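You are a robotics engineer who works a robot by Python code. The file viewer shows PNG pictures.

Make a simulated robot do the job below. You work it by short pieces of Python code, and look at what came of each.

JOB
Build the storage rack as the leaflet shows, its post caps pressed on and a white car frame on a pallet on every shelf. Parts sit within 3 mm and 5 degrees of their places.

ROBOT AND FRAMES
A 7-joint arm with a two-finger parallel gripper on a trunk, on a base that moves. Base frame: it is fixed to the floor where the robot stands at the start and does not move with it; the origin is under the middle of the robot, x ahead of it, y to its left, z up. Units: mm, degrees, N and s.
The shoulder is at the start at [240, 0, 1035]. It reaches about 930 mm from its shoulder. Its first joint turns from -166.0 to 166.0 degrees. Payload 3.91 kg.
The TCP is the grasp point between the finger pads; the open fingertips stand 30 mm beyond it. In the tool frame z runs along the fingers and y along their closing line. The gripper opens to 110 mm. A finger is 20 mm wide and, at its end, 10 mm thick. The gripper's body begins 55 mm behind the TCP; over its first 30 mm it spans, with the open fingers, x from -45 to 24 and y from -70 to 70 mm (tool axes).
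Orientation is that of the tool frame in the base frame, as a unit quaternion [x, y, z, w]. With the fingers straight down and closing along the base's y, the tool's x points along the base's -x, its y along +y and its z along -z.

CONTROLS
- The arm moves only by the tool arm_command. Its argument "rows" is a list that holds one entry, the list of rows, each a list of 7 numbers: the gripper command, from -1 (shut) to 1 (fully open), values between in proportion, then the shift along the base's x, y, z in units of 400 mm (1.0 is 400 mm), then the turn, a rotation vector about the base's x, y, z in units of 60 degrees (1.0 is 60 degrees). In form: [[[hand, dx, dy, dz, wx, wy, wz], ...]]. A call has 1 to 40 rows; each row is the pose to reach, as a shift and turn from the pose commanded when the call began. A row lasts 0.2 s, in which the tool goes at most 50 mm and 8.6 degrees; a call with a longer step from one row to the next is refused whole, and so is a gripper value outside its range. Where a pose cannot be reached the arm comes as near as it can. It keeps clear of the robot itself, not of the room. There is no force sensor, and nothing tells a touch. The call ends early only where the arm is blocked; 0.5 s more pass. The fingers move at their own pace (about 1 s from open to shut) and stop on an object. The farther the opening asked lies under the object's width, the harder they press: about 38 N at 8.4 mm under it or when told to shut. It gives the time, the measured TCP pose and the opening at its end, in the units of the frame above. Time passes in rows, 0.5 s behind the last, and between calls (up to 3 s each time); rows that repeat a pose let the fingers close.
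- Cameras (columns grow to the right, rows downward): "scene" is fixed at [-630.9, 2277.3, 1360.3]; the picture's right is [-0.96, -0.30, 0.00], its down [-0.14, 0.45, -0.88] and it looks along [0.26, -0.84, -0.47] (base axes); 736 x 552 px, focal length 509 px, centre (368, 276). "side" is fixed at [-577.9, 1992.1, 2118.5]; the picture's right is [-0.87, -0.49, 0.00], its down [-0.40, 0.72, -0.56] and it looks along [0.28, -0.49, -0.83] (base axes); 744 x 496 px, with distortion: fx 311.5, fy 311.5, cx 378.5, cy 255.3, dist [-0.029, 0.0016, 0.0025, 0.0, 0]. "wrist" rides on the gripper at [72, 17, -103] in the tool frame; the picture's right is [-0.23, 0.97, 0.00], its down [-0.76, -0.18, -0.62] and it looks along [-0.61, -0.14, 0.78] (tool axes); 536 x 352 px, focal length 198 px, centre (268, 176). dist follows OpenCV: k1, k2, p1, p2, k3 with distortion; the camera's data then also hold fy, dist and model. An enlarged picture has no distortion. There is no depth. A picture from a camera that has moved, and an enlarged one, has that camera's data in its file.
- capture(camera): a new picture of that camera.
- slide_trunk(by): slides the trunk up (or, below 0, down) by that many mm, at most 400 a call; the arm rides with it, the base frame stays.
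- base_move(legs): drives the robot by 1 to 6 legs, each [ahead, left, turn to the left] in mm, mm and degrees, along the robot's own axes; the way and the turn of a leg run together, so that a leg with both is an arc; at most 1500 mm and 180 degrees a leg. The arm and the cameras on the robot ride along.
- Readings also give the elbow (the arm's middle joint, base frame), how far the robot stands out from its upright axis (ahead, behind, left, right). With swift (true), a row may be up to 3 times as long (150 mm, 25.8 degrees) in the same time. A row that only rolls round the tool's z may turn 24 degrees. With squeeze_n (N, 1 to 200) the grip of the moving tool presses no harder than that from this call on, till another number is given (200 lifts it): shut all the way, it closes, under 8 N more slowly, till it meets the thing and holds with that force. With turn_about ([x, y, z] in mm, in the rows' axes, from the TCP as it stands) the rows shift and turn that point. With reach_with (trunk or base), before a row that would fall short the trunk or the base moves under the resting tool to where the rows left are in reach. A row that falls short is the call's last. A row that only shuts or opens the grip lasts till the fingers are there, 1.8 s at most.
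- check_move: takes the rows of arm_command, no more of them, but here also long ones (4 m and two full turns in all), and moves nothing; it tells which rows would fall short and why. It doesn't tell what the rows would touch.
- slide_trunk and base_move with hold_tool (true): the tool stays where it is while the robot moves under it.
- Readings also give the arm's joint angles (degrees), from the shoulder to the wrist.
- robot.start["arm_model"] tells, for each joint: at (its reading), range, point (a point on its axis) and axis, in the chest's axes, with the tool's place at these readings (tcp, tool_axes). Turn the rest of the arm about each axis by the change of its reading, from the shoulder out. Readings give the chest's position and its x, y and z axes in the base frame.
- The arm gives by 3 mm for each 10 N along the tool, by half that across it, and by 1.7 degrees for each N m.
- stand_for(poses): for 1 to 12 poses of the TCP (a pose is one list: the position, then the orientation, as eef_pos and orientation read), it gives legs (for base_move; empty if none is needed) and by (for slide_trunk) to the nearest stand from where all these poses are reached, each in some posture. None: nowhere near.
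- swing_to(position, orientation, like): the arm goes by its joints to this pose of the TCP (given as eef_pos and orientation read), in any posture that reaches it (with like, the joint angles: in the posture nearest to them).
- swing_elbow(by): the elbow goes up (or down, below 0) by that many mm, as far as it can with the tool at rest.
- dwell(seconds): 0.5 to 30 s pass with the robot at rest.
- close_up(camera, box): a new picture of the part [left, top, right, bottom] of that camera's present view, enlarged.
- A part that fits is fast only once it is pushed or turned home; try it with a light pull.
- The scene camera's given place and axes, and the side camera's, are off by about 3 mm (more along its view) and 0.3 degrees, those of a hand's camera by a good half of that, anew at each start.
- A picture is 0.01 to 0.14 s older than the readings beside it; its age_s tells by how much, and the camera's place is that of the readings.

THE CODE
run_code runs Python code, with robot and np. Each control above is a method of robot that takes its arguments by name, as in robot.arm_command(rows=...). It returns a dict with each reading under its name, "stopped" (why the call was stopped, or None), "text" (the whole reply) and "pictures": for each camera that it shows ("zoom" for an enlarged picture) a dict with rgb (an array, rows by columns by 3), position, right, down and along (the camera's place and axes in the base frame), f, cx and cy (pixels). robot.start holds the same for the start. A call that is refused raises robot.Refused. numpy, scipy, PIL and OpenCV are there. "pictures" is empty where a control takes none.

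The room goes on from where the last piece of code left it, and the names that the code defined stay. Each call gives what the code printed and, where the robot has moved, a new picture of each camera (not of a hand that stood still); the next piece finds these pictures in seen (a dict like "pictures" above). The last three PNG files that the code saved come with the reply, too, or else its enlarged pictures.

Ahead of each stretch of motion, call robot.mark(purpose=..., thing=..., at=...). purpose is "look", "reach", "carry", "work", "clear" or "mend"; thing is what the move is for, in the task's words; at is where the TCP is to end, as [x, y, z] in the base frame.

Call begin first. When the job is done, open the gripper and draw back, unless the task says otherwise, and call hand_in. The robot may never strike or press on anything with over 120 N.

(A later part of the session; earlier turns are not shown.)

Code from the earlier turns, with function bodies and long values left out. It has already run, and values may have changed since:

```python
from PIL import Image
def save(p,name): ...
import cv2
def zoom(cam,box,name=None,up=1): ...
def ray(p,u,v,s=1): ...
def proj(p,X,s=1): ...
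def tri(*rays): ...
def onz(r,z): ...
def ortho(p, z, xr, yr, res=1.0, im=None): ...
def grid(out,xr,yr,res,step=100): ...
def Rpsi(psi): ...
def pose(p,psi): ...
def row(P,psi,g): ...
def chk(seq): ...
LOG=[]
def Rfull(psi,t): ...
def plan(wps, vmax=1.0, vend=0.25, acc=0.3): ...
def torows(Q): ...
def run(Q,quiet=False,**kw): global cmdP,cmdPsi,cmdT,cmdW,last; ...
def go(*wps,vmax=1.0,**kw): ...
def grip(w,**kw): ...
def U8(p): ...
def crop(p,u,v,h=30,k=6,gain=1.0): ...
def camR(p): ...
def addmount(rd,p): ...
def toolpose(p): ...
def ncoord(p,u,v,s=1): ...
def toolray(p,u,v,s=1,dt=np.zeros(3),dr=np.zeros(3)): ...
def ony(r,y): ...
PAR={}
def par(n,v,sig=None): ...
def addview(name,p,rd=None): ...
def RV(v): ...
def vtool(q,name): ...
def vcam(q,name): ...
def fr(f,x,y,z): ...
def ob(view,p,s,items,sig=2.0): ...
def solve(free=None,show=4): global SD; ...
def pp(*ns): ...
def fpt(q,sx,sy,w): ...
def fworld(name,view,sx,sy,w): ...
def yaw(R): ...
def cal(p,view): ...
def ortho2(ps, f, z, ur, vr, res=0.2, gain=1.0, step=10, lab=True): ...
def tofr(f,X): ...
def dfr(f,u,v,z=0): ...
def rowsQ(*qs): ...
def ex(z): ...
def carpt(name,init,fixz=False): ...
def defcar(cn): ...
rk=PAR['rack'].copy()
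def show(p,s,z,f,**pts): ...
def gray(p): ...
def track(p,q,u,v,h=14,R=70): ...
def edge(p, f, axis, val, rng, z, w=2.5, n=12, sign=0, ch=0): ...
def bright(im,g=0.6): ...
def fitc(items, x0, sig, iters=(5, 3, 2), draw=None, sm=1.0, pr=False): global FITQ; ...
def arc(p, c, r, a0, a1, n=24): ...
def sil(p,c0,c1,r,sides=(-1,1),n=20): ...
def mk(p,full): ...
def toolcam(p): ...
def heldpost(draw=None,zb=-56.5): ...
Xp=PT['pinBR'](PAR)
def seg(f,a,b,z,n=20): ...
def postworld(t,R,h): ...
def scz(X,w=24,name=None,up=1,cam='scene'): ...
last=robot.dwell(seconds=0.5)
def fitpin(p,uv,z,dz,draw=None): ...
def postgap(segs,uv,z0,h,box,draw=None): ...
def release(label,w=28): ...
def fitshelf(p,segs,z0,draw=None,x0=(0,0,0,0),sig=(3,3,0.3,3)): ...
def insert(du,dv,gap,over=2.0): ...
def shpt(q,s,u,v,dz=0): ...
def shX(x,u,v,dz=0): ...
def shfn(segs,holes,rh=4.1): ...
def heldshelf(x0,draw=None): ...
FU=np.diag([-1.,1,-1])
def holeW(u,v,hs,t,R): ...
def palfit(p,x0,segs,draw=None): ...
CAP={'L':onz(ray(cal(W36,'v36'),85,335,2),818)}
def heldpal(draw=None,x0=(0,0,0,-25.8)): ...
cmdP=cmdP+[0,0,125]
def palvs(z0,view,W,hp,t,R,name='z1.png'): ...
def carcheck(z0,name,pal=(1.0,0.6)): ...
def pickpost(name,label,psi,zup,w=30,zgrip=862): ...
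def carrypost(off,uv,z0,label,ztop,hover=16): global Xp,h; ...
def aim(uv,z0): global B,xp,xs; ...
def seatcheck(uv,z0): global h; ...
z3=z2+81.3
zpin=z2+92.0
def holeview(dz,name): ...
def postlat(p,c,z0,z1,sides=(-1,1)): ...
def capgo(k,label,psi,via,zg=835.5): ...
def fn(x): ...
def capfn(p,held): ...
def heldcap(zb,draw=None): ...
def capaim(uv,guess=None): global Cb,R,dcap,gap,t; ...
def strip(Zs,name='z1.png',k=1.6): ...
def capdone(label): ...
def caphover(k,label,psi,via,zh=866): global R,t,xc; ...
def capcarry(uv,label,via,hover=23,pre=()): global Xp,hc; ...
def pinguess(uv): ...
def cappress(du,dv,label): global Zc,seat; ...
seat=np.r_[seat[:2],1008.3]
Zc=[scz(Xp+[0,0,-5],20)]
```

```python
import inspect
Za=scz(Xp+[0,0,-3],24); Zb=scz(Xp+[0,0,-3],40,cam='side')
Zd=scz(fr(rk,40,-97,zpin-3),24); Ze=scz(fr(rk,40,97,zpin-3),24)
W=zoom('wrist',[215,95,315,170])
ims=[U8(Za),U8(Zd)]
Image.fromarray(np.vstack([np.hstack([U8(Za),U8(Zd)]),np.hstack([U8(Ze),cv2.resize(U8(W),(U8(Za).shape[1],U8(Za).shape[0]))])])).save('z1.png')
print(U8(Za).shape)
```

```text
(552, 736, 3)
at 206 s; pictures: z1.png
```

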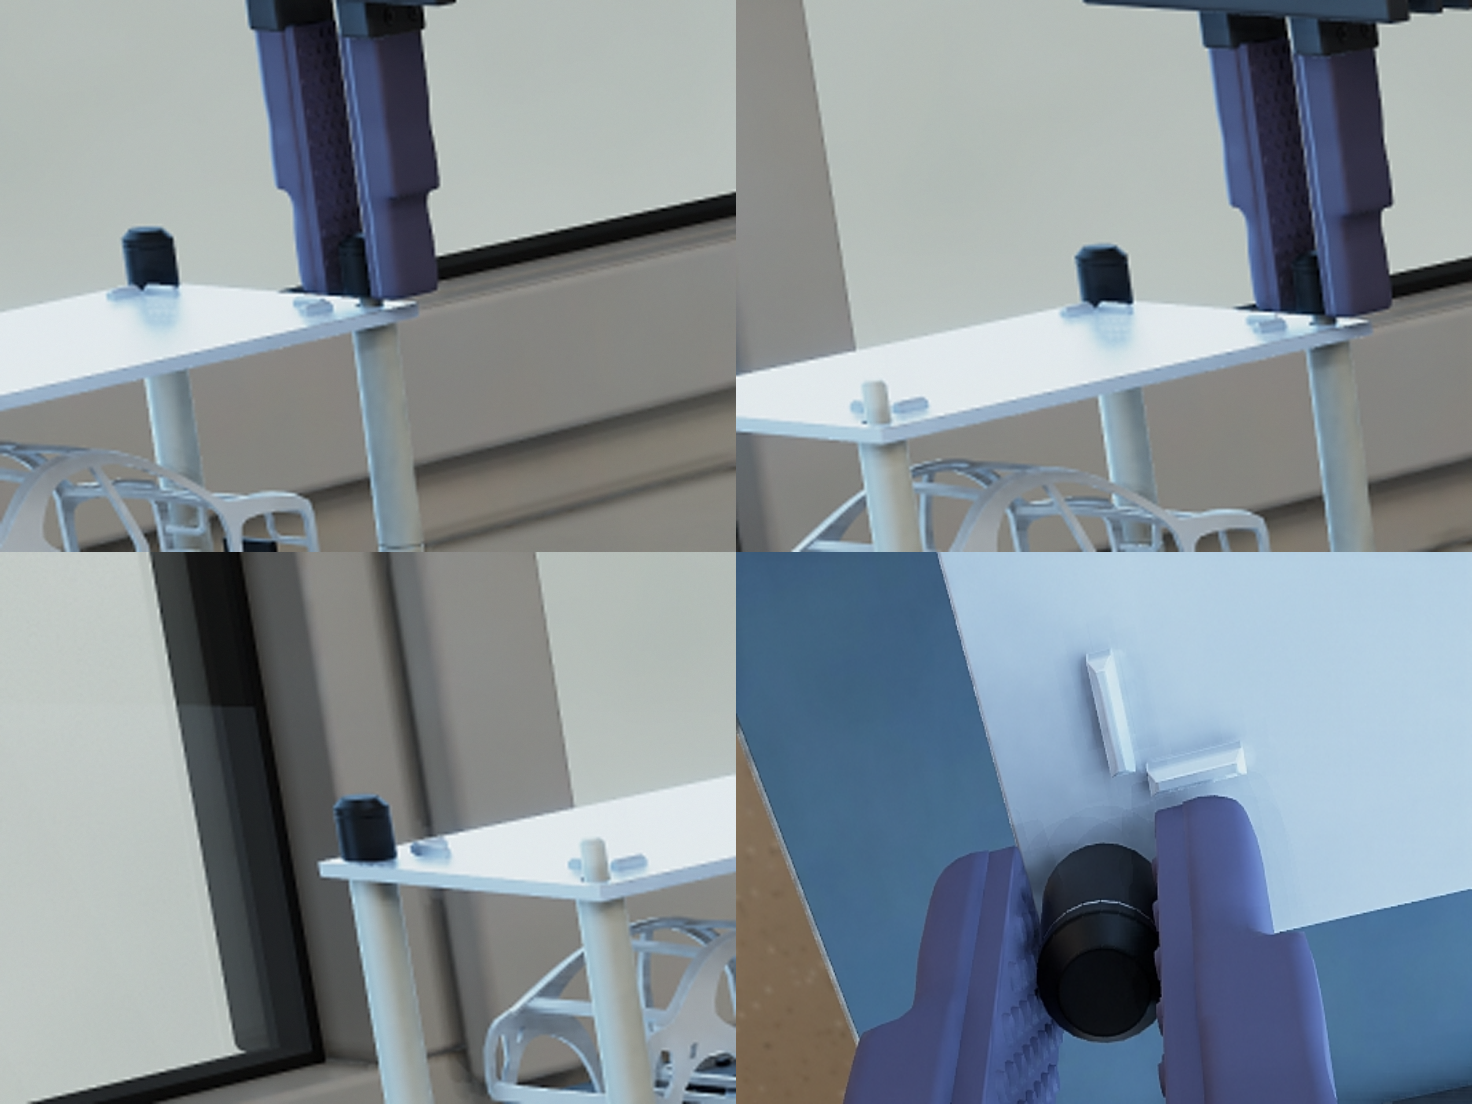

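```python
robot.mark(purpose='mend',thing='third post cap',at=[793.7,61.7,1032.0])
go(dict(P=cmdP+[0,0,19],v=0.2),squeeze_n=38)
hc=heldcap(-30.0)
g=pinguess((-40,-97)); print(g)
Z=capaim((-40,-97),g)
```

```text
t=206.8 n=3 cmd [ 793.69   61.7  1031.8 ] psi -96.40 | err [-0.19 -1.2  -2.3 ] rot [-0.25 -0.07  0.08] w=13.8 elbow [540.1, -196.3, 1257.3] j [89.5, 105.3, -79.5, 140.2, -72.4, 85.0, -32.6] 
[ -0.14  -0.06 -30.02] (81, 0.65, 0.65, array([0.08, 0.05, 0.14]))
[np.float64(1.600000000000004), np.float64(3.0000000000000053)]
scene [ 0.08 -1.49] (23, 0.25, 0.83) [ 0.   -0.82] (14, 1.62, 0.5) gap 12.01 pin [0.93 3.2 ] (21, 1.0, 0.48) pin-cap [1.5  3.65]
at 207 s; pictures: scene, wrist, side, z1.png
```

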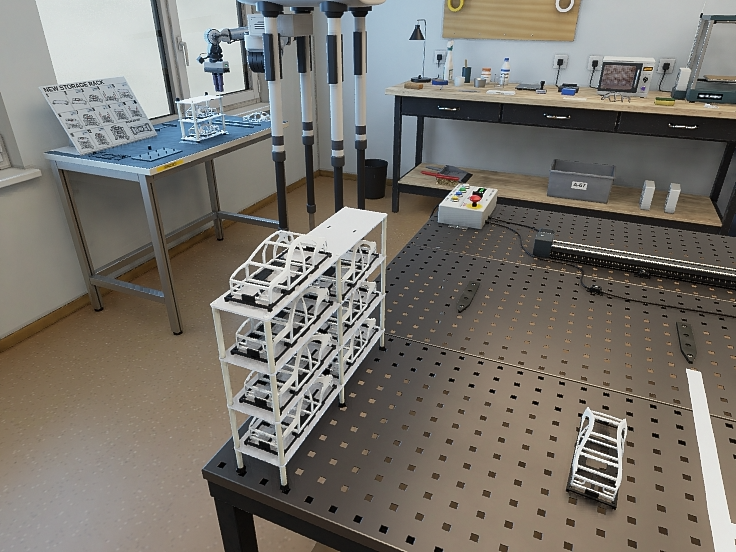

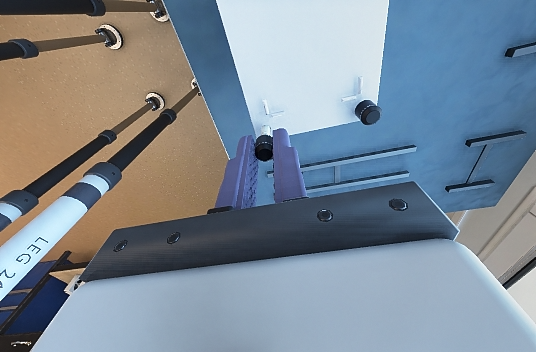

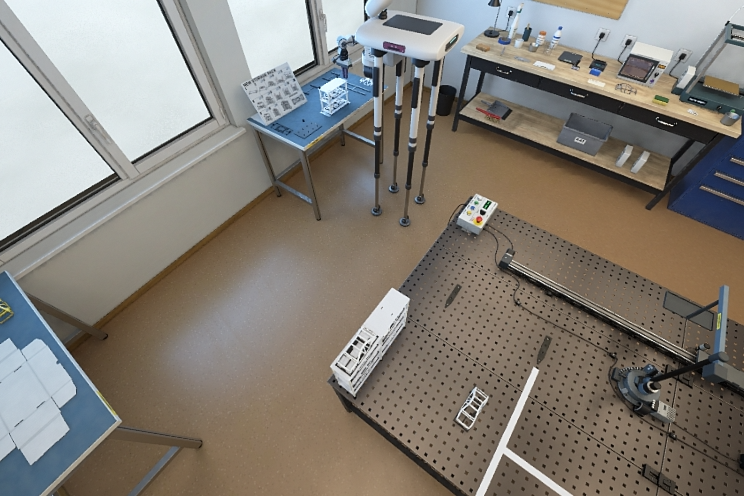

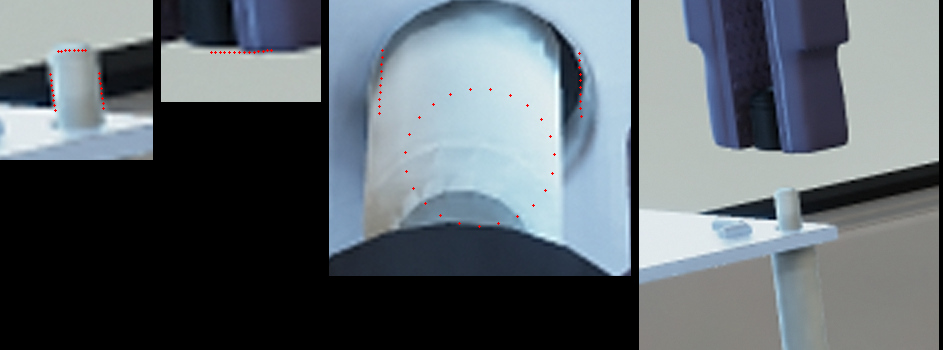

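```python
uv=(-40,-97)
Wp=zoom('wrist',[245,112,285,142]); addview('tmp',Wp,last); t,R=vtool(PAR,'tmp'); p=cal(Wp,'tmp')
Cb=t+R@FU@hc[:3]; print(t,Cb,Cb[2]-zpin)
for gp in (10.5,11.5,12.5):
    zp_=Cb[2]-gp
    x=fitc([(p,lambda x:[arc(p,fr(rk,uv[0]+x[0],uv[1]+x[1],zp_),2.54,-60,60,14)]+sil(p,fr(rk,uv[0]+x[0],uv[1]+x[1],zp_-8),fr(rk,uv[0]+x[0],uv[1]+x[1],zp_-3),3.5,n=10))],[0,0],[3,3],iters=(16,8,5,3),sm=1.5,draw='zc.png')
    print(gp,x,FITQ[:3],np.array(uv)+x-tofr(rk,Cb)[:2])
Z=scz(Cb+[0,0,-8],16,'za.png',1)
Image.fromarray(U8(Wp)).save('zb.png')
```

```text
[ 793.52   60.81 1029.96] [793.5   60.86 999.94] 11.336504128098454
10.5 [-0.61 -0.68] (27, 0.21, 0.81) [-0.04 -0.23]
11.5 [-0.46 -0.11] (34, 0.25, 0.97) [0.11 0.34]
12.5 [-0.58 -0.58] (34, 0.19, 0.97) [-0.01 -0.13]
at 207 s; pictures: zc.png, za.png, zb.png
```

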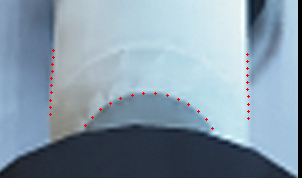

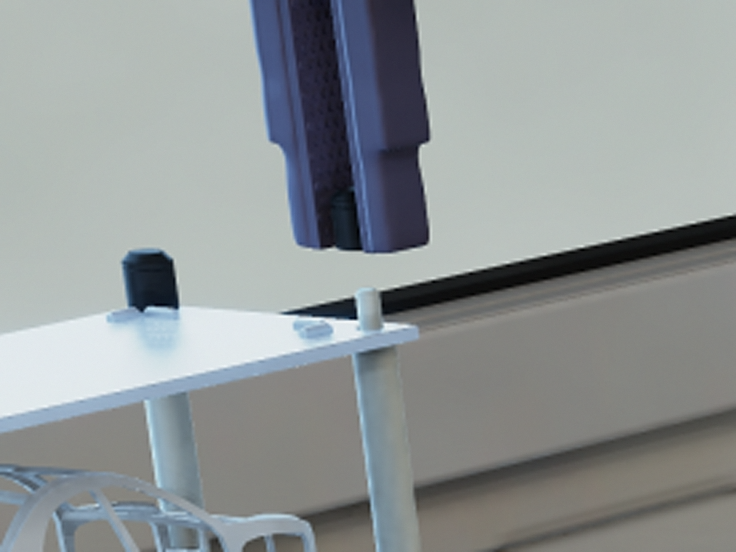

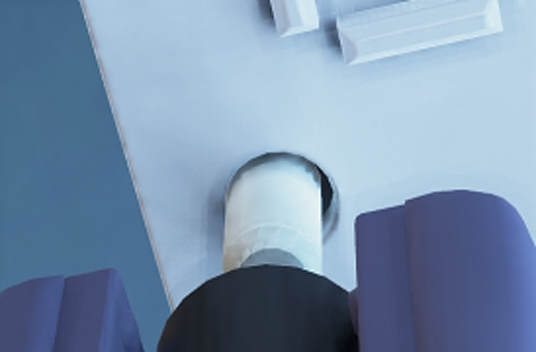

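```python
P0=cmdP.copy()
robot.mark(purpose='mend',thing='third post cap',at=[793.6,61.2,1008.5])
go(dict(P=np.r_[P0[:2],1021],v=0.2,r=2),dict(P=np.r_[P0[:2],1009.3],v=0.09))
Zc=[scz(Xp+[0,0,-5],20)]
assert last['eef_pos'][2]<1010.2
grip(24)
Zc.append(scz(Xp+[0,0,-5],20))
go(dict(P=np.r_[P0[:2],1031],v=0.25))
grip(0)
Zc.append(scz(Xp+[0,0,-5],20)); strip(Zc,k=2.2)
W=zoom('wrist',[225,100,305,160],'z2.png')
```

```text
t=208.1 n=4 cmd [ 793.69   61.7  1009.3 ] psi -96.40 | err [-0.79  1.3  -0.7 ] rot [-0.25 -0.07  0.08] w=13.8 elbow [546.7, -194.0, 1249.9] j [88.9, 104.2, -83.2, 141.0, -76.0, 83.3, -31.8] 
t=208.8 n=1 cmd [ 793.69   61.7  1009.3 ] psi -96.40 | err [-0.79 -1.6  -0.1 ] rot [-0.25 -0.07  0.08] w=23.8 elbow [545.6, -196.8, 1250.2] j [89.0, 104.2, -83.3, 141.0, -76.0, 83.3, -32.0] 
t=209.8 n=2 cmd [ 793.69   61.7  1031.  ] psi -96.40 | err [-1.09 -1.3  -2.3 ] rot [-0.25 -0.07  0.08] w=23.8 elbow [541.9, -193.7, 1258.4] j [89.5, 105.3, -79.6, 140.2, -72.5, 84.9, -32.6] 
t=210.5 n=1 cmd [ 793.69   61.7  1031.  ] psi -96.40 | err [-1.09 -1.4  -2.3 ] rot [-0.25 -0.07  0.08] w=0.0 elbow [541.9, -193.7, 1258.4] j [89.5, 105.3, -79.6, 140.2, -72.5, 84.9, -32.6]
at 211 s; pictures: scene, wrist, side, z1.png, z2.png
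```

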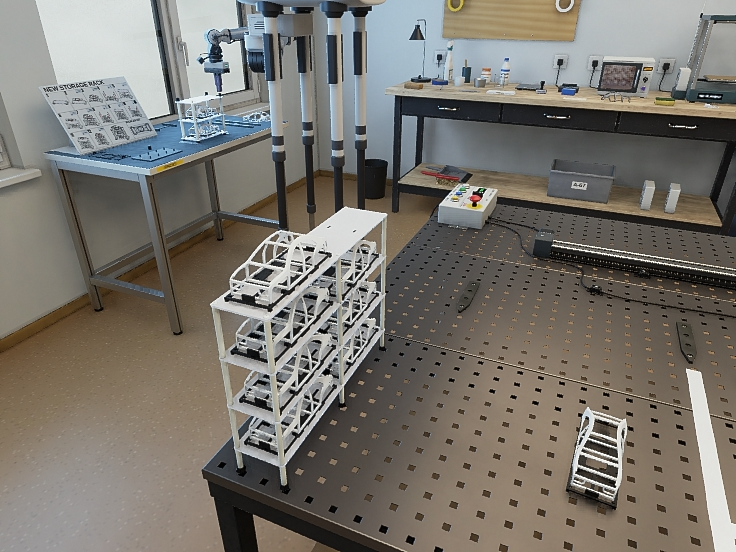

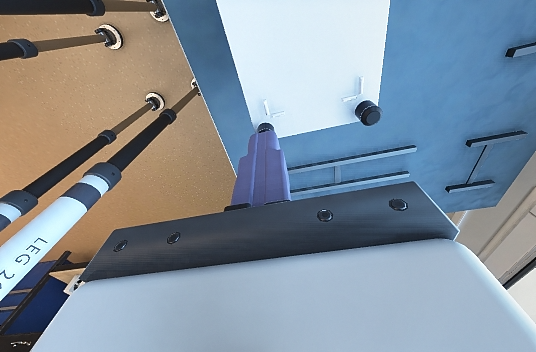

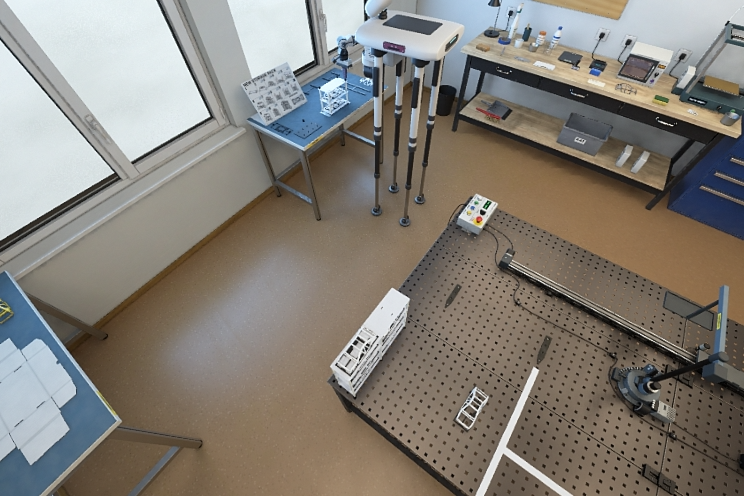

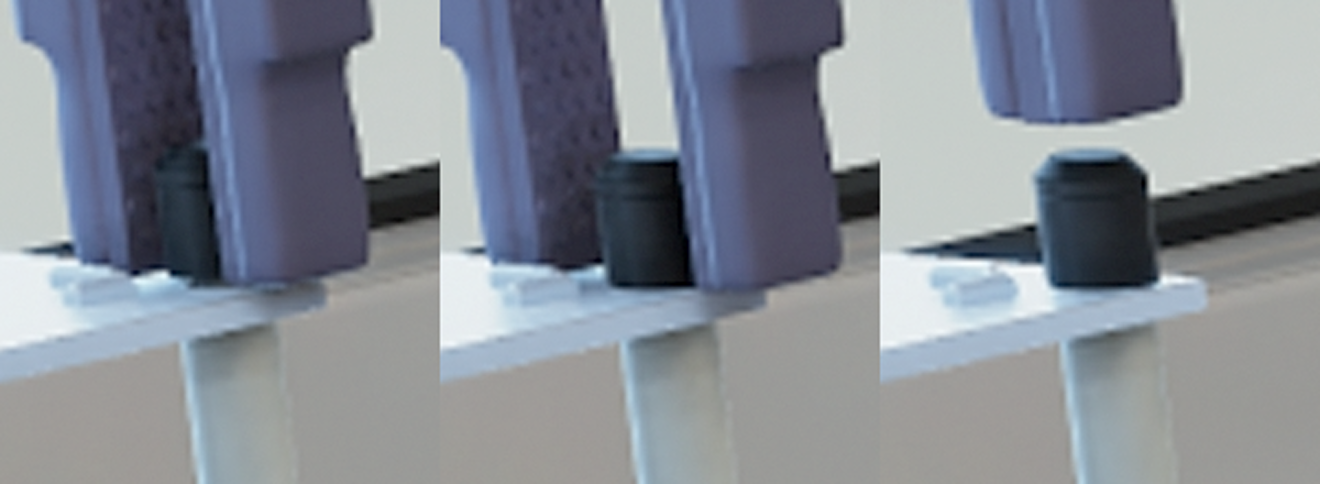

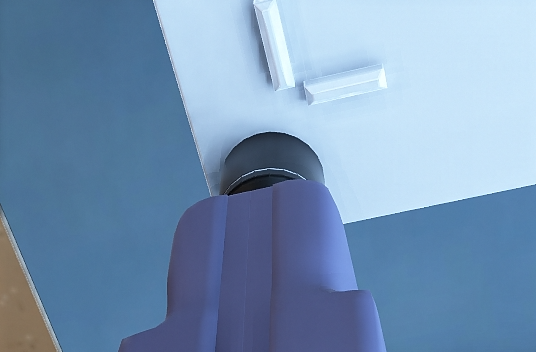

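```python
robot.mark(purpose='work',thing='third post cap',at=[793.5,61.0,1024.4])
go(dict(P=np.r_[P0[:2],1010.0],v=0.09))
Zc=[scz(Xp+[0,0,-5],20)]
print('force ~',(last['eef_pos'][2]-(1010.0-0.8))/0.3)
Zw=scz(fr(rk,0,0,900),50,'z2.png')
go(dict(P=np.r_[P0[:2],1029.5],v=0.2))
Zc.append(scz(Xp+[0,0,-5],20)); strip(Zc,k=2.2)
```

```text
t=211.7 n=5 cmd [ 793.69   61.7  1010.  ] psi -96.40 | err [-1.69 -1.   13.  ] rot [-0.27 -0.55  0.16] w=0.0 elbow [546.0, -200.6, 1251.9] j [89.4, 104.8, -81.0, 140.5, -74.2, 84.1, -32.4] 
force ~ 45.99999999999985
t=212.8 n=3 cmd [ 793.69   61.7  1029.5 ] psi -96.40 | err [-1.59 -0.8  -0.9 ] rot [-0.16  0.01  0.08] w=0.0 elbow [541.8, -198.6, 1256.0] j [89.7, 105.2, -79.7, 140.4, -72.7, 84.8, -32.7]
at 213 s; pictures: scene, wrist, side, z2.png, z1.png
```

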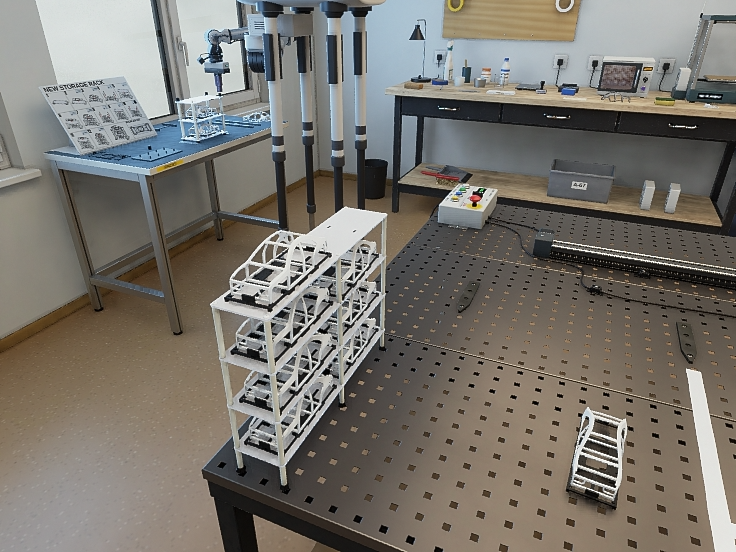

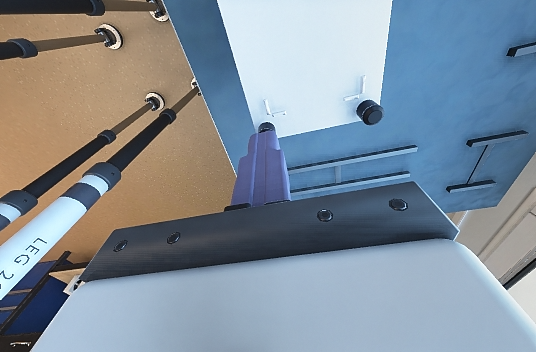

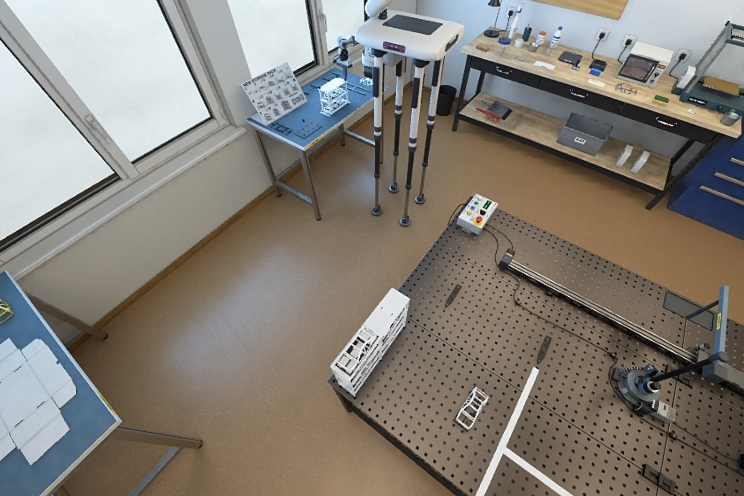

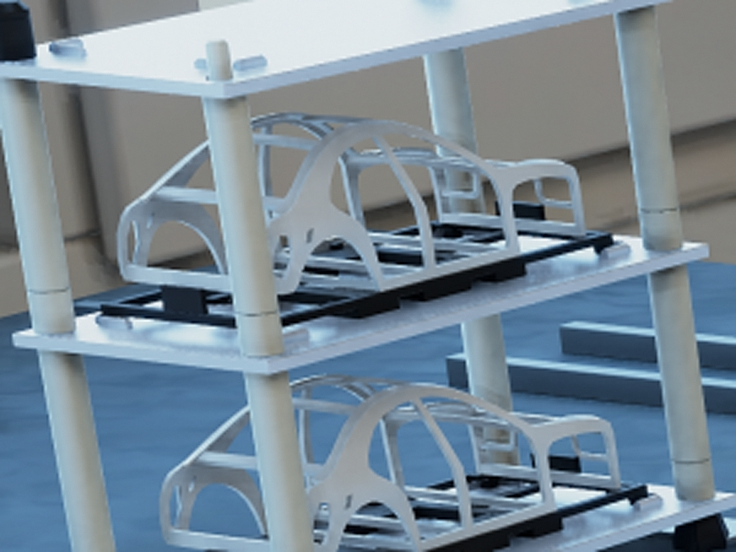

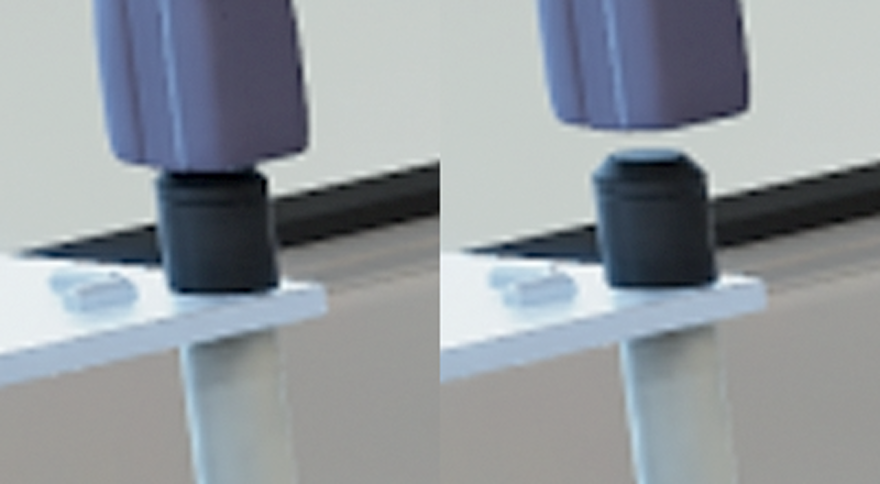

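```python
Pc=np.r_[P0[0]+0.5,P0[1],1013.3]
robot.mark(purpose='work',thing='third post cap',at=[793.5,61.0,1012.5])
grip(26)
go(dict(P=Pc,v=0.2))
grip(0,squeeze_n=3)
Zc=[scz(Xp+[0,0,-5],20)]
run(rowsQ((Pc+[0,0,1.5],0),(Pc+[0,0,3],0),(Pc+[0,0,4.3],0)))
Zc.append(scz(Xp+[0,0,-5],20)); strip(Zc,k=2.6)
Zw=scz(fr(rk,0,0,900),50,'z2.png')
```

```text
t=213.7 n=1 cmd [ 793.69   61.7  1029.5 ] psi -96.40 | err [-1.49 -0.8  -0.8 ] rot [-0.16  0.01  0.08] w=25.9 elbow [541.8, -198.6, 1256.0] j [89.7, 105.2, -79.7, 140.4, -72.7, 84.8, -32.7] 
t=214.5 n=2 cmd [ 794.19   61.7  1013.3 ] psi -96.40 | err [ 0.41 -0.3  -1.8 ] rot [-0.16  0.01  0.08] w=25.9 elbow [543.9, -200.0, 1250.0] j [88.9, 104.4, -82.6, 140.9, -75.4, 83.6, -31.9] 
t=217.0 n=1 cmd [ 794.19   61.7  1013.3 ] psi -96.40 | err [ 0.31 -0.1  -1.5 ] rot [-0.16  0.01  0.08] w=14.2 elbow [543.9, -200.0, 1250.0] j [88.9, 104.5, -82.6, 140.9, -75.3, 83.6, -31.9] 
t=217.8 n=3 cmd [ 794.19   61.7  1017.6 ] psi -96.40 | err [-0.39  1.   -0.5 ] rot [-0.16  0.01  0.08] w=14.6 elbow [545.9, -199.1, 1254.1] j [89.0, 104.6, -82.0, 140.7, -74.7, 83.8, -32.1]
at 218 s; pictures: scene, wrist, side, z1.png, z2.png
```

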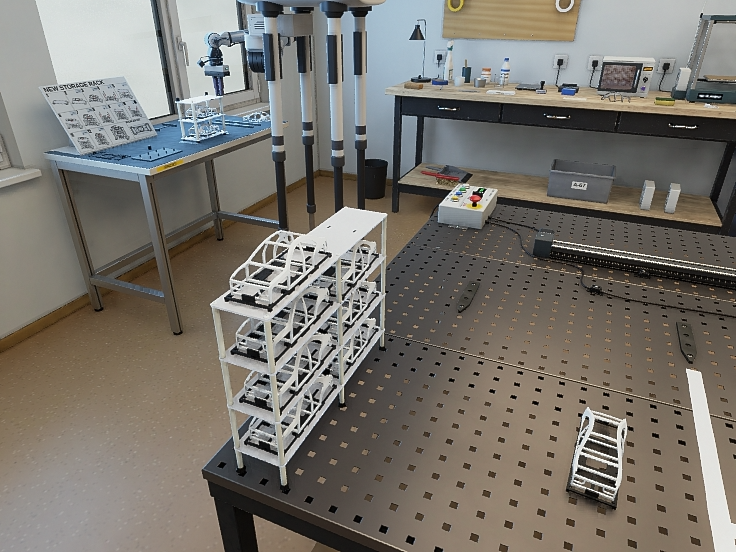

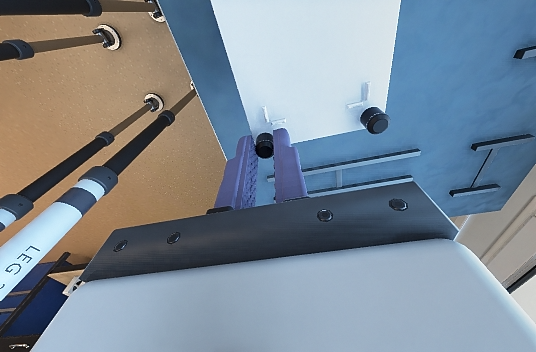

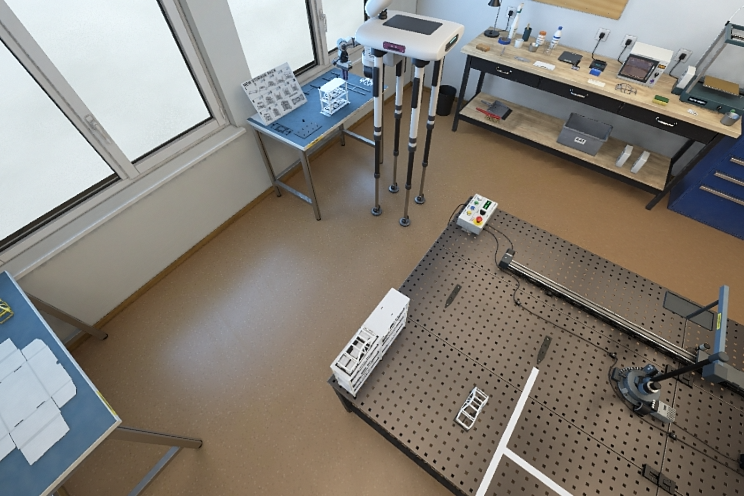

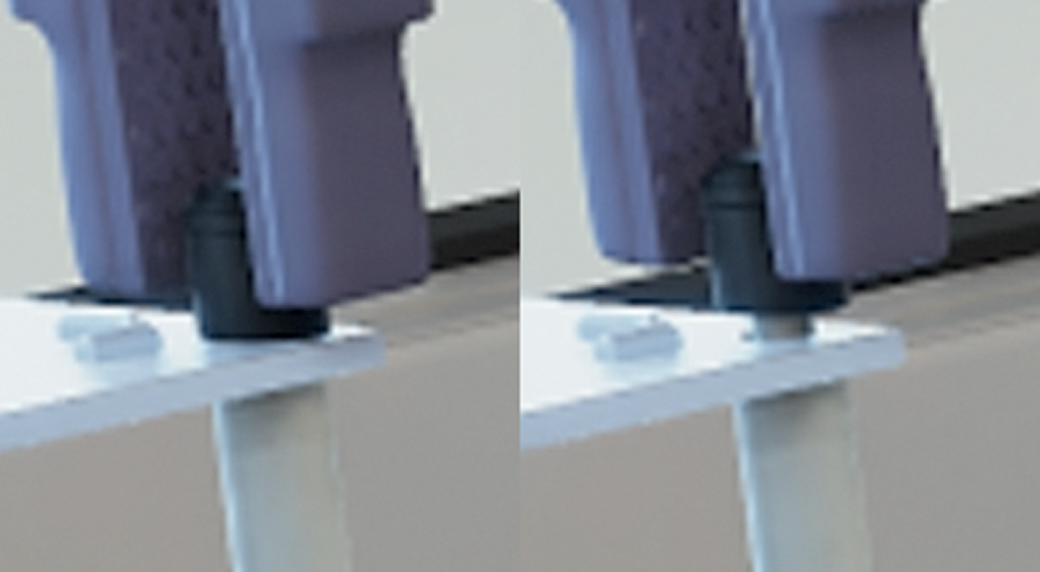

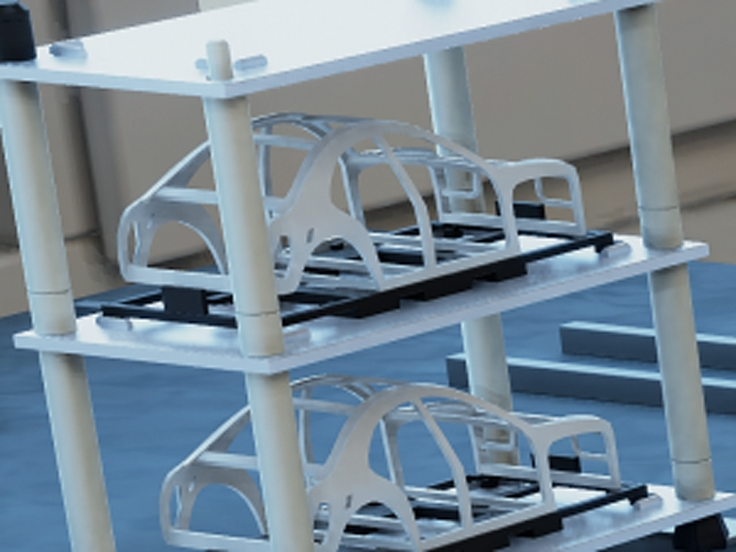

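```python
np.set_printoptions(precision=2,suppress=True,linewidth=170)
for i,(P,ps,E,e,w) in enumerate(LOG[-52:]):
    print(i,P,round(ps,1),'err',E-P,'rot',e,'w',w)
print(CAP)
S=scz(np.array([940,450,810]),90,'z1.png',2,cam='side')
S=scz(np.array([940,450,810]),130,'z2.png',2)
```

```text
0 [816.24 254.62 979.75] -96.4 err [ 1.36  0.98 -0.45] rot [0.02 0.32 0.08] w 11.9
1 [815.26 253.93 950.11] -96.4 err [-0.26 -0.53  0.79] rot [ 0.09  0.08 -0.08] w 11.9
2 [815.26 253.93 950.11] -96.4 err [-0.26  0.47 -1.01] rot [0.   0.   0.08] w 27.6
3 [1176.28   30.3   890.15] -100.7 err [-0.18 -0.   -1.35] rot [-0.16  0.02  0.16] w 107.4
4 [1181.21   60.93  840.22] -100.8 err [-0.91  1.17 -1.82] rot [-0.16  0.02  0.26] w 107.4
5 [1181.21   60.93  840.22] -100.8 err [-0.81  1.27 -1.82] rot [-0.16  0.02  0.26] w 99.1
6 [ 848.68  182.8  1021.74] -96.2 err [-0.38 -0.8   0.46] rot [0.17 0.15 0.04] w 99.1
7 [ 847.92  183.69 1009.24] -96.3 err [-0.02 -0.39  1.26] rot [0.09 0.24 0.14] w 99.1
8 [847.92 183.69 998.74] -96.3 err [0.78 1.41 2.46] rot [-0.17 -0.15  0.06] w 99.1
9 [847.92 183.69 998.74] -96.3 err [-1.32 -0.39  0.36] rot [-0.09 -0.08  0.06] w 109.9
10 [1039.24  123.57  836.1 ] -96.4 err [-0.84 -0.37  0.  ] rot [ 0.24 -0.09  0.08] w 32.2
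11 [1045.47  117.31  834.93] -96.4 err [-2.07  0.19 -0.53] rot [ 0.24 -0.09  0.08] w 13.9
12 [ 895.68  245.76 1045.63] -96.4 err [-1.58 -0.76 -2.03] rot [ 0.16 -0.01  0.16] w 13.8
13 [ 896.93  246.12 1013.56] -96.4 err [-2.03  0.58  0.14] rot [ 0.24 -0.09  0.08] w 13.8
14 [ 896.93  246.12 1003.86] -96.4 err [-1.63  0.38  8.74] rot [ 0.31 -0.18  0.08] w 13.8
15 [ 896.93  246.12 1014.86] -96.4 err [-1.23 -0.92 -2.16] rot [ 0.16 -0.01  0.16] w 13.8
16 [ 896.93  246.12 1010.66] -96.4 err [-1.33 -0.02 -0.76] rot [ 0.24 -0.09  0.08] w 31.9
17 [1129.5 -117.5  866. ] -96.4 err [ 2.2 -1.3 -0.7] rot [ 0.24 -0.09  0.08] w 31.9
18 [1128.34 -116.67  835.56] -96.4 err [-0.94 -1.53 -1.16] rot [ 0.24 -0.09  0.08] w 31.9
19 [1128.34 -116.67  835.56] -96.4 err [-0.94 -1.43 -1.16] rot [ 0.24 -0.09  0.08] w 13.8
20 [ 874.32   52.42 1047.36] -96.4 err [-0.82 -0.32 -1.76] rot [ 0.16 -0.01  0.16] w 13.8
21 [ 873.92   52.46 1013.9 ] -96.4 err [-0.82 -1.46 -0.8 ] rot [ 0.24 -0.09  0.08] w 13.8
22 [ 873.92   52.46 1004.4 ] -96.4 err [-0.62 -1.26  7.8 ] rot [ 0.14 -0.33  0.24] w 13.8
23 [ 873.92   52.46 1015.7 ] -96.4 err [-1.92 -1.36 -0.1 ] rot [ 0.16 -0.01  0.24] w 13.8
24 [ 873.92   52.46 1011.2 ] -96.4 err [-0.92 -1.26 -0.7 ] rot [ 0.16 -0.01  0.24] w 31.9
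25 [722.5 -27.  866. ] -66.0 err [ 0.5 -0.2 -1.4] rot [-0.1   0.06 -0.17] w 31.9
26 [722.31 -27.33 834.85] -66.0 err [-0.91  0.73 -1.65] rot [-0.1   0.06 -0.17] w 31.9
27 [722.31 -27.33 834.85] -66.0 err [-1.01  0.83 -1.55] rot [-0.1   0.06  0.24] w 13.8
28 [ 794.73   61.54 1046.33] -96.4 err [-0.13  0.26 -1.33] rot [-0.15  0.17  0.08] w 13.8
29 [ 793.69   61.7  1013.93] -96.4 err [-0.69 -0.4  -0.83] rot [-0.23  0.26 -0.08] w 13.8
30 [ 793.69   61.7  1004.43] -96.4 err [-0.09 -0.    6.87] rot [-0.26 -0.23  0.08] w 13.8
31 [ 793.69   61.7  1015.73] -96.4 err [-0.29 -0.7  -1.93] rot [-0.15  0.17  0.08] w 13.8
32 [ 793.69   61.7  1026.63] -96.4 err [-0.19 -1.3   0.77] rot [-0.15  0.17  0.08] w 13.8
33 [ 793.69   61.7  1013.13] -96.4 err [-0.39 -1.   -0.73] rot [-0.15  0.17  0.08] w 13.8
34 [ 793.69   61.7  1000.13] -96.4 err [-0.29 -0.6   7.67] rot [-0.25 -0.07  0.24] w 14.0
35 [ 793.69   61.7  1014.23] -96.4 err [ 0.01 -0.8   1.37] rot [-0.14  0.33  0.08] w 13.7
36 [ 793.69   61.7  1023.3 ] -96.4 err [-1.39  0.3  -0.1 ] rot [-0.07  0.25  0.08] w 13.7
37 [ 793.69   61.7  1009.8 ] -96.4 err [-1.59 -0.4  -1.8 ] rot [-0.14  0.33  0.08] w 13.7
38 [793.69  61.7  999.3 ] -96.4 err [-0.39 -0.3   8.6 ] rot [-0.26 -0.23  0.24] w 13.8
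39 [ 793.69   61.7  1006.8 ] -96.4 err [ 0.01 -0.3   1.3 ] rot [-0.24  0.09  0.08] w 13.7
40 [ 793.69   61.7  1012.8 ] -96.4 err [-1.09 -0.5  -1.6 ] rot [-0.25 -0.07  0.08] w 14.4
41 [ 793.69   61.7  1031.8 ] -96.4 err [-0.19 -1.2  -2.3 ] rot [-0.25 -0.07  0.08] w 13.8
42 [ 793.69   61.7  1009.3 ] -96.4 err [-0.79  1.3  -0.7 ] rot [-0.25 -0.07  0.08] w 13.8
43 [ 793.69   61.7  1009.3 ] -96.4 err [-0.79 -1.6  -0.1 ] rot [-0.25 -0.07  0.08] w 23.8
44 [ 793.69   61.7  1031.  ] -96.4 err [-1.09 -1.3  -2.3 ] rot [-0.25 -0.07  0.08] w 23.8
45 [ 793.69   61.7  1031.  ] -96.4 err [-1.09 -1.4  -2.3 ] rot [-0.25 -0.07  0.08] w 0.0
46 [ 793.69   61.7  1010.  ] -96.4 err [-1.69 -1.   13.  ] rot [-0.27 -0.55  0.16] w 0.0
47 [ 793.69   61.7  1029.5 ] -96.4 err [-1.59 -0.8  -0.9 ] rot [-0.16  0.01  0.08] w 0.0
48 [ 793.69   61.7  1029.5 ] -96.4 err [-1.49 -0.8  -0.8 ] rot [-0.16  0.01  0.08] w 25.9
49 [ 794.19   61.7  1013.3 ] -96.4 err [ 0.41 -0.3  -1.8 ] rot [-0.16  0.01  0.08] w 25.9
50 [ 794.19   61.7  1013.3 ] -96.4 err [ 0.31 -0.1  -1.5 ] rot [-0.16  0.01  0.08] w 14.2
51 [ 794.19   61.7  1017.6 ] -96.4 err [-0.39  1.   -0.5 ] rot [-0.16  0.01  0.08] w 14.6
{'L': array([947.4 , 424.19, 818.  ]), 'M': array([1038.94,  123.07,  820.29]), 'R': array([1129.5, -117.5,  816.7]), 'N': array([722.5, -27. , 816.7])}
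at 218 s; pictures: z1.png, z2.png
```

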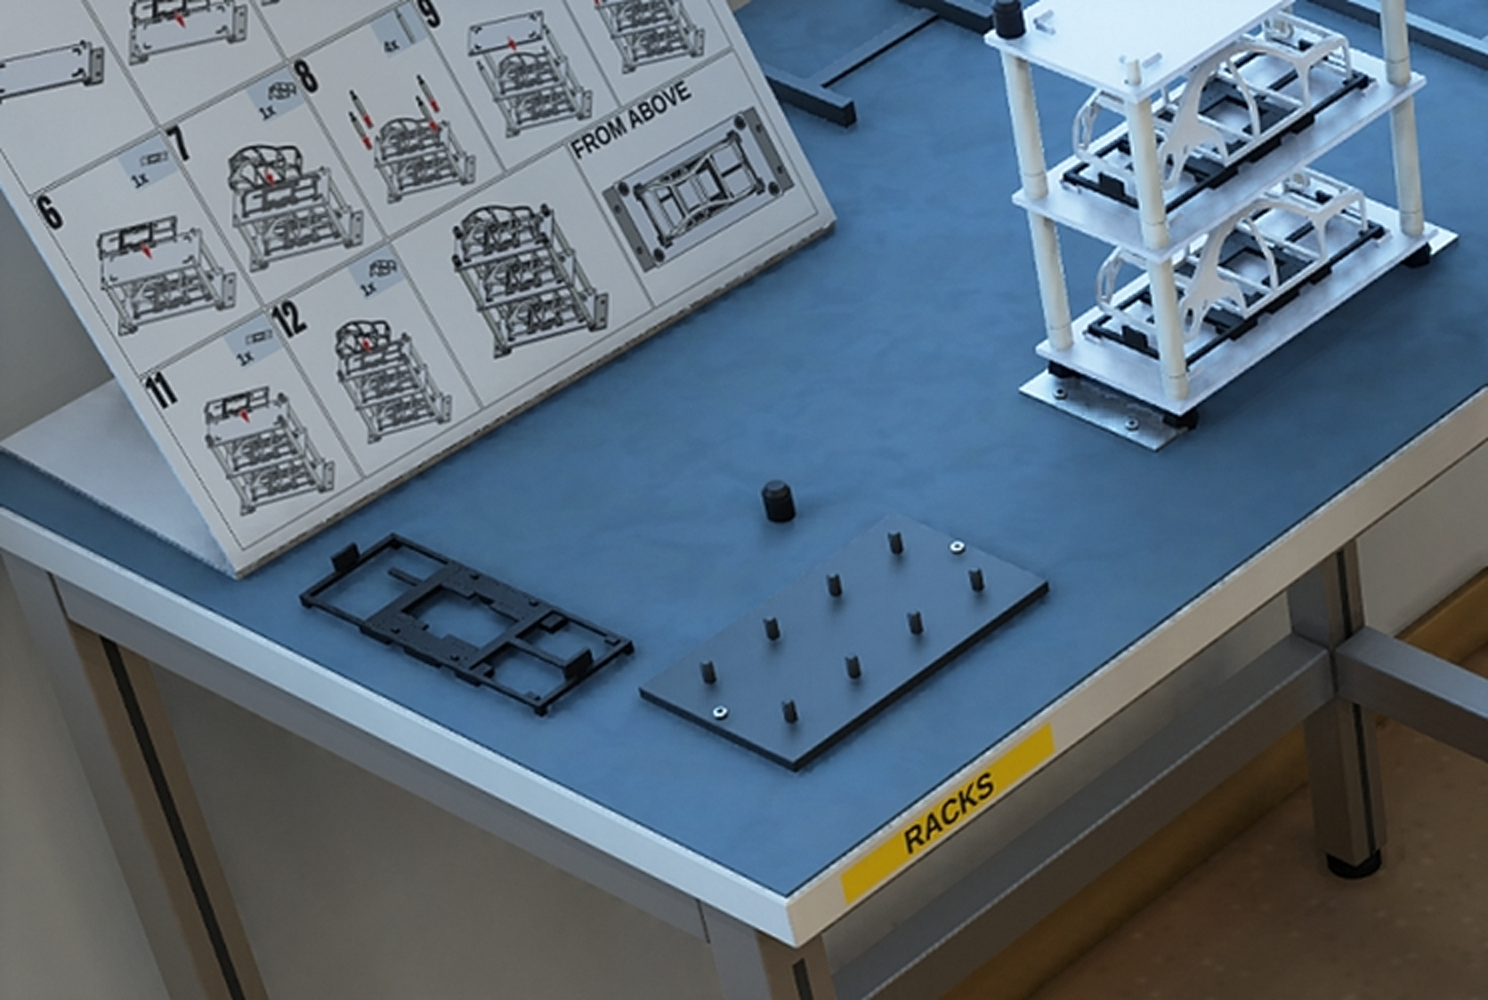

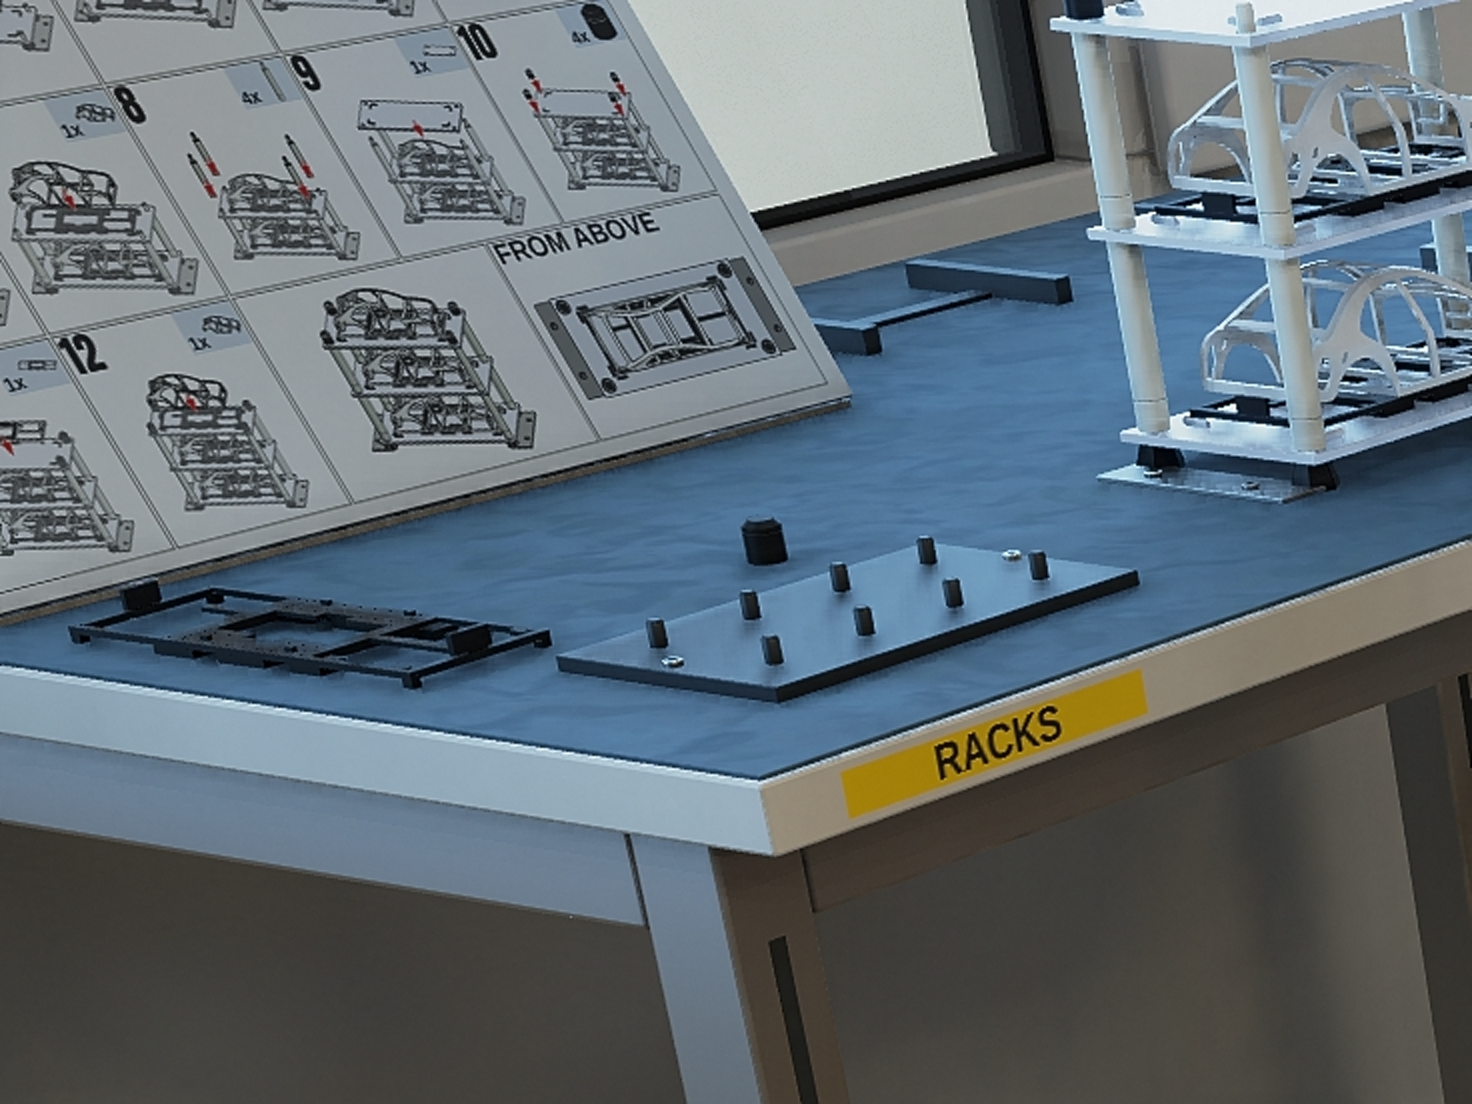

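```python
ZFR=Z; WFR=Wp; pFR=p
ZFL=scz(fr(rk,-40,97,zpin-3),16)
def crop(Z,X,mm=16,k=24):
    # resample to mm scale, upright
    d=X-Z['position']; d/=np.linalg.norm(d); r=np.cross(d,[0,0,1.]); r/=np.linalg.norm(r); up=np.array([0,0,1.])
    a=np.arange(-mm,mm,1/k); A,B=np.meshgrid(a,-a)
    uv=proj(Z,(X+A[...,None]*r+B[...,None]*up).reshape(-1,3)).reshape(len(a),len(a),2).astype(np.float32)-0.5
    return cv2.remap(U8(Z),uv[...,0],uv[...,1],cv2.INTER_CUBIC)
ims=[]
for Zk,uv in((ZFL,(-40,97)),(ZFR,(-40,-97))):
    im=crop(Zk,fr(rk,*uv,z3+2)); 
    for z in range(-12,17,2):
        y=int((16-(z-2))*24); cv2.line(im,(0,y),(25 if z else 120,y),(255,0,0),1); cv2.putText(im,str(z),(28,y+4),0,0.45,(255,0,0),1)
    ims.append(im)
Image.fromarray(np.hstack(ims)).save('z1.png')
Image.fromarray(cv2.resize(U8(WFR),None,fx=2.5,fy=2.5,interpolation=cv2.INTER_CUBIC)).save('z2.png')
```

```text
at 218 s; pictures: z1.png, z2.png
```

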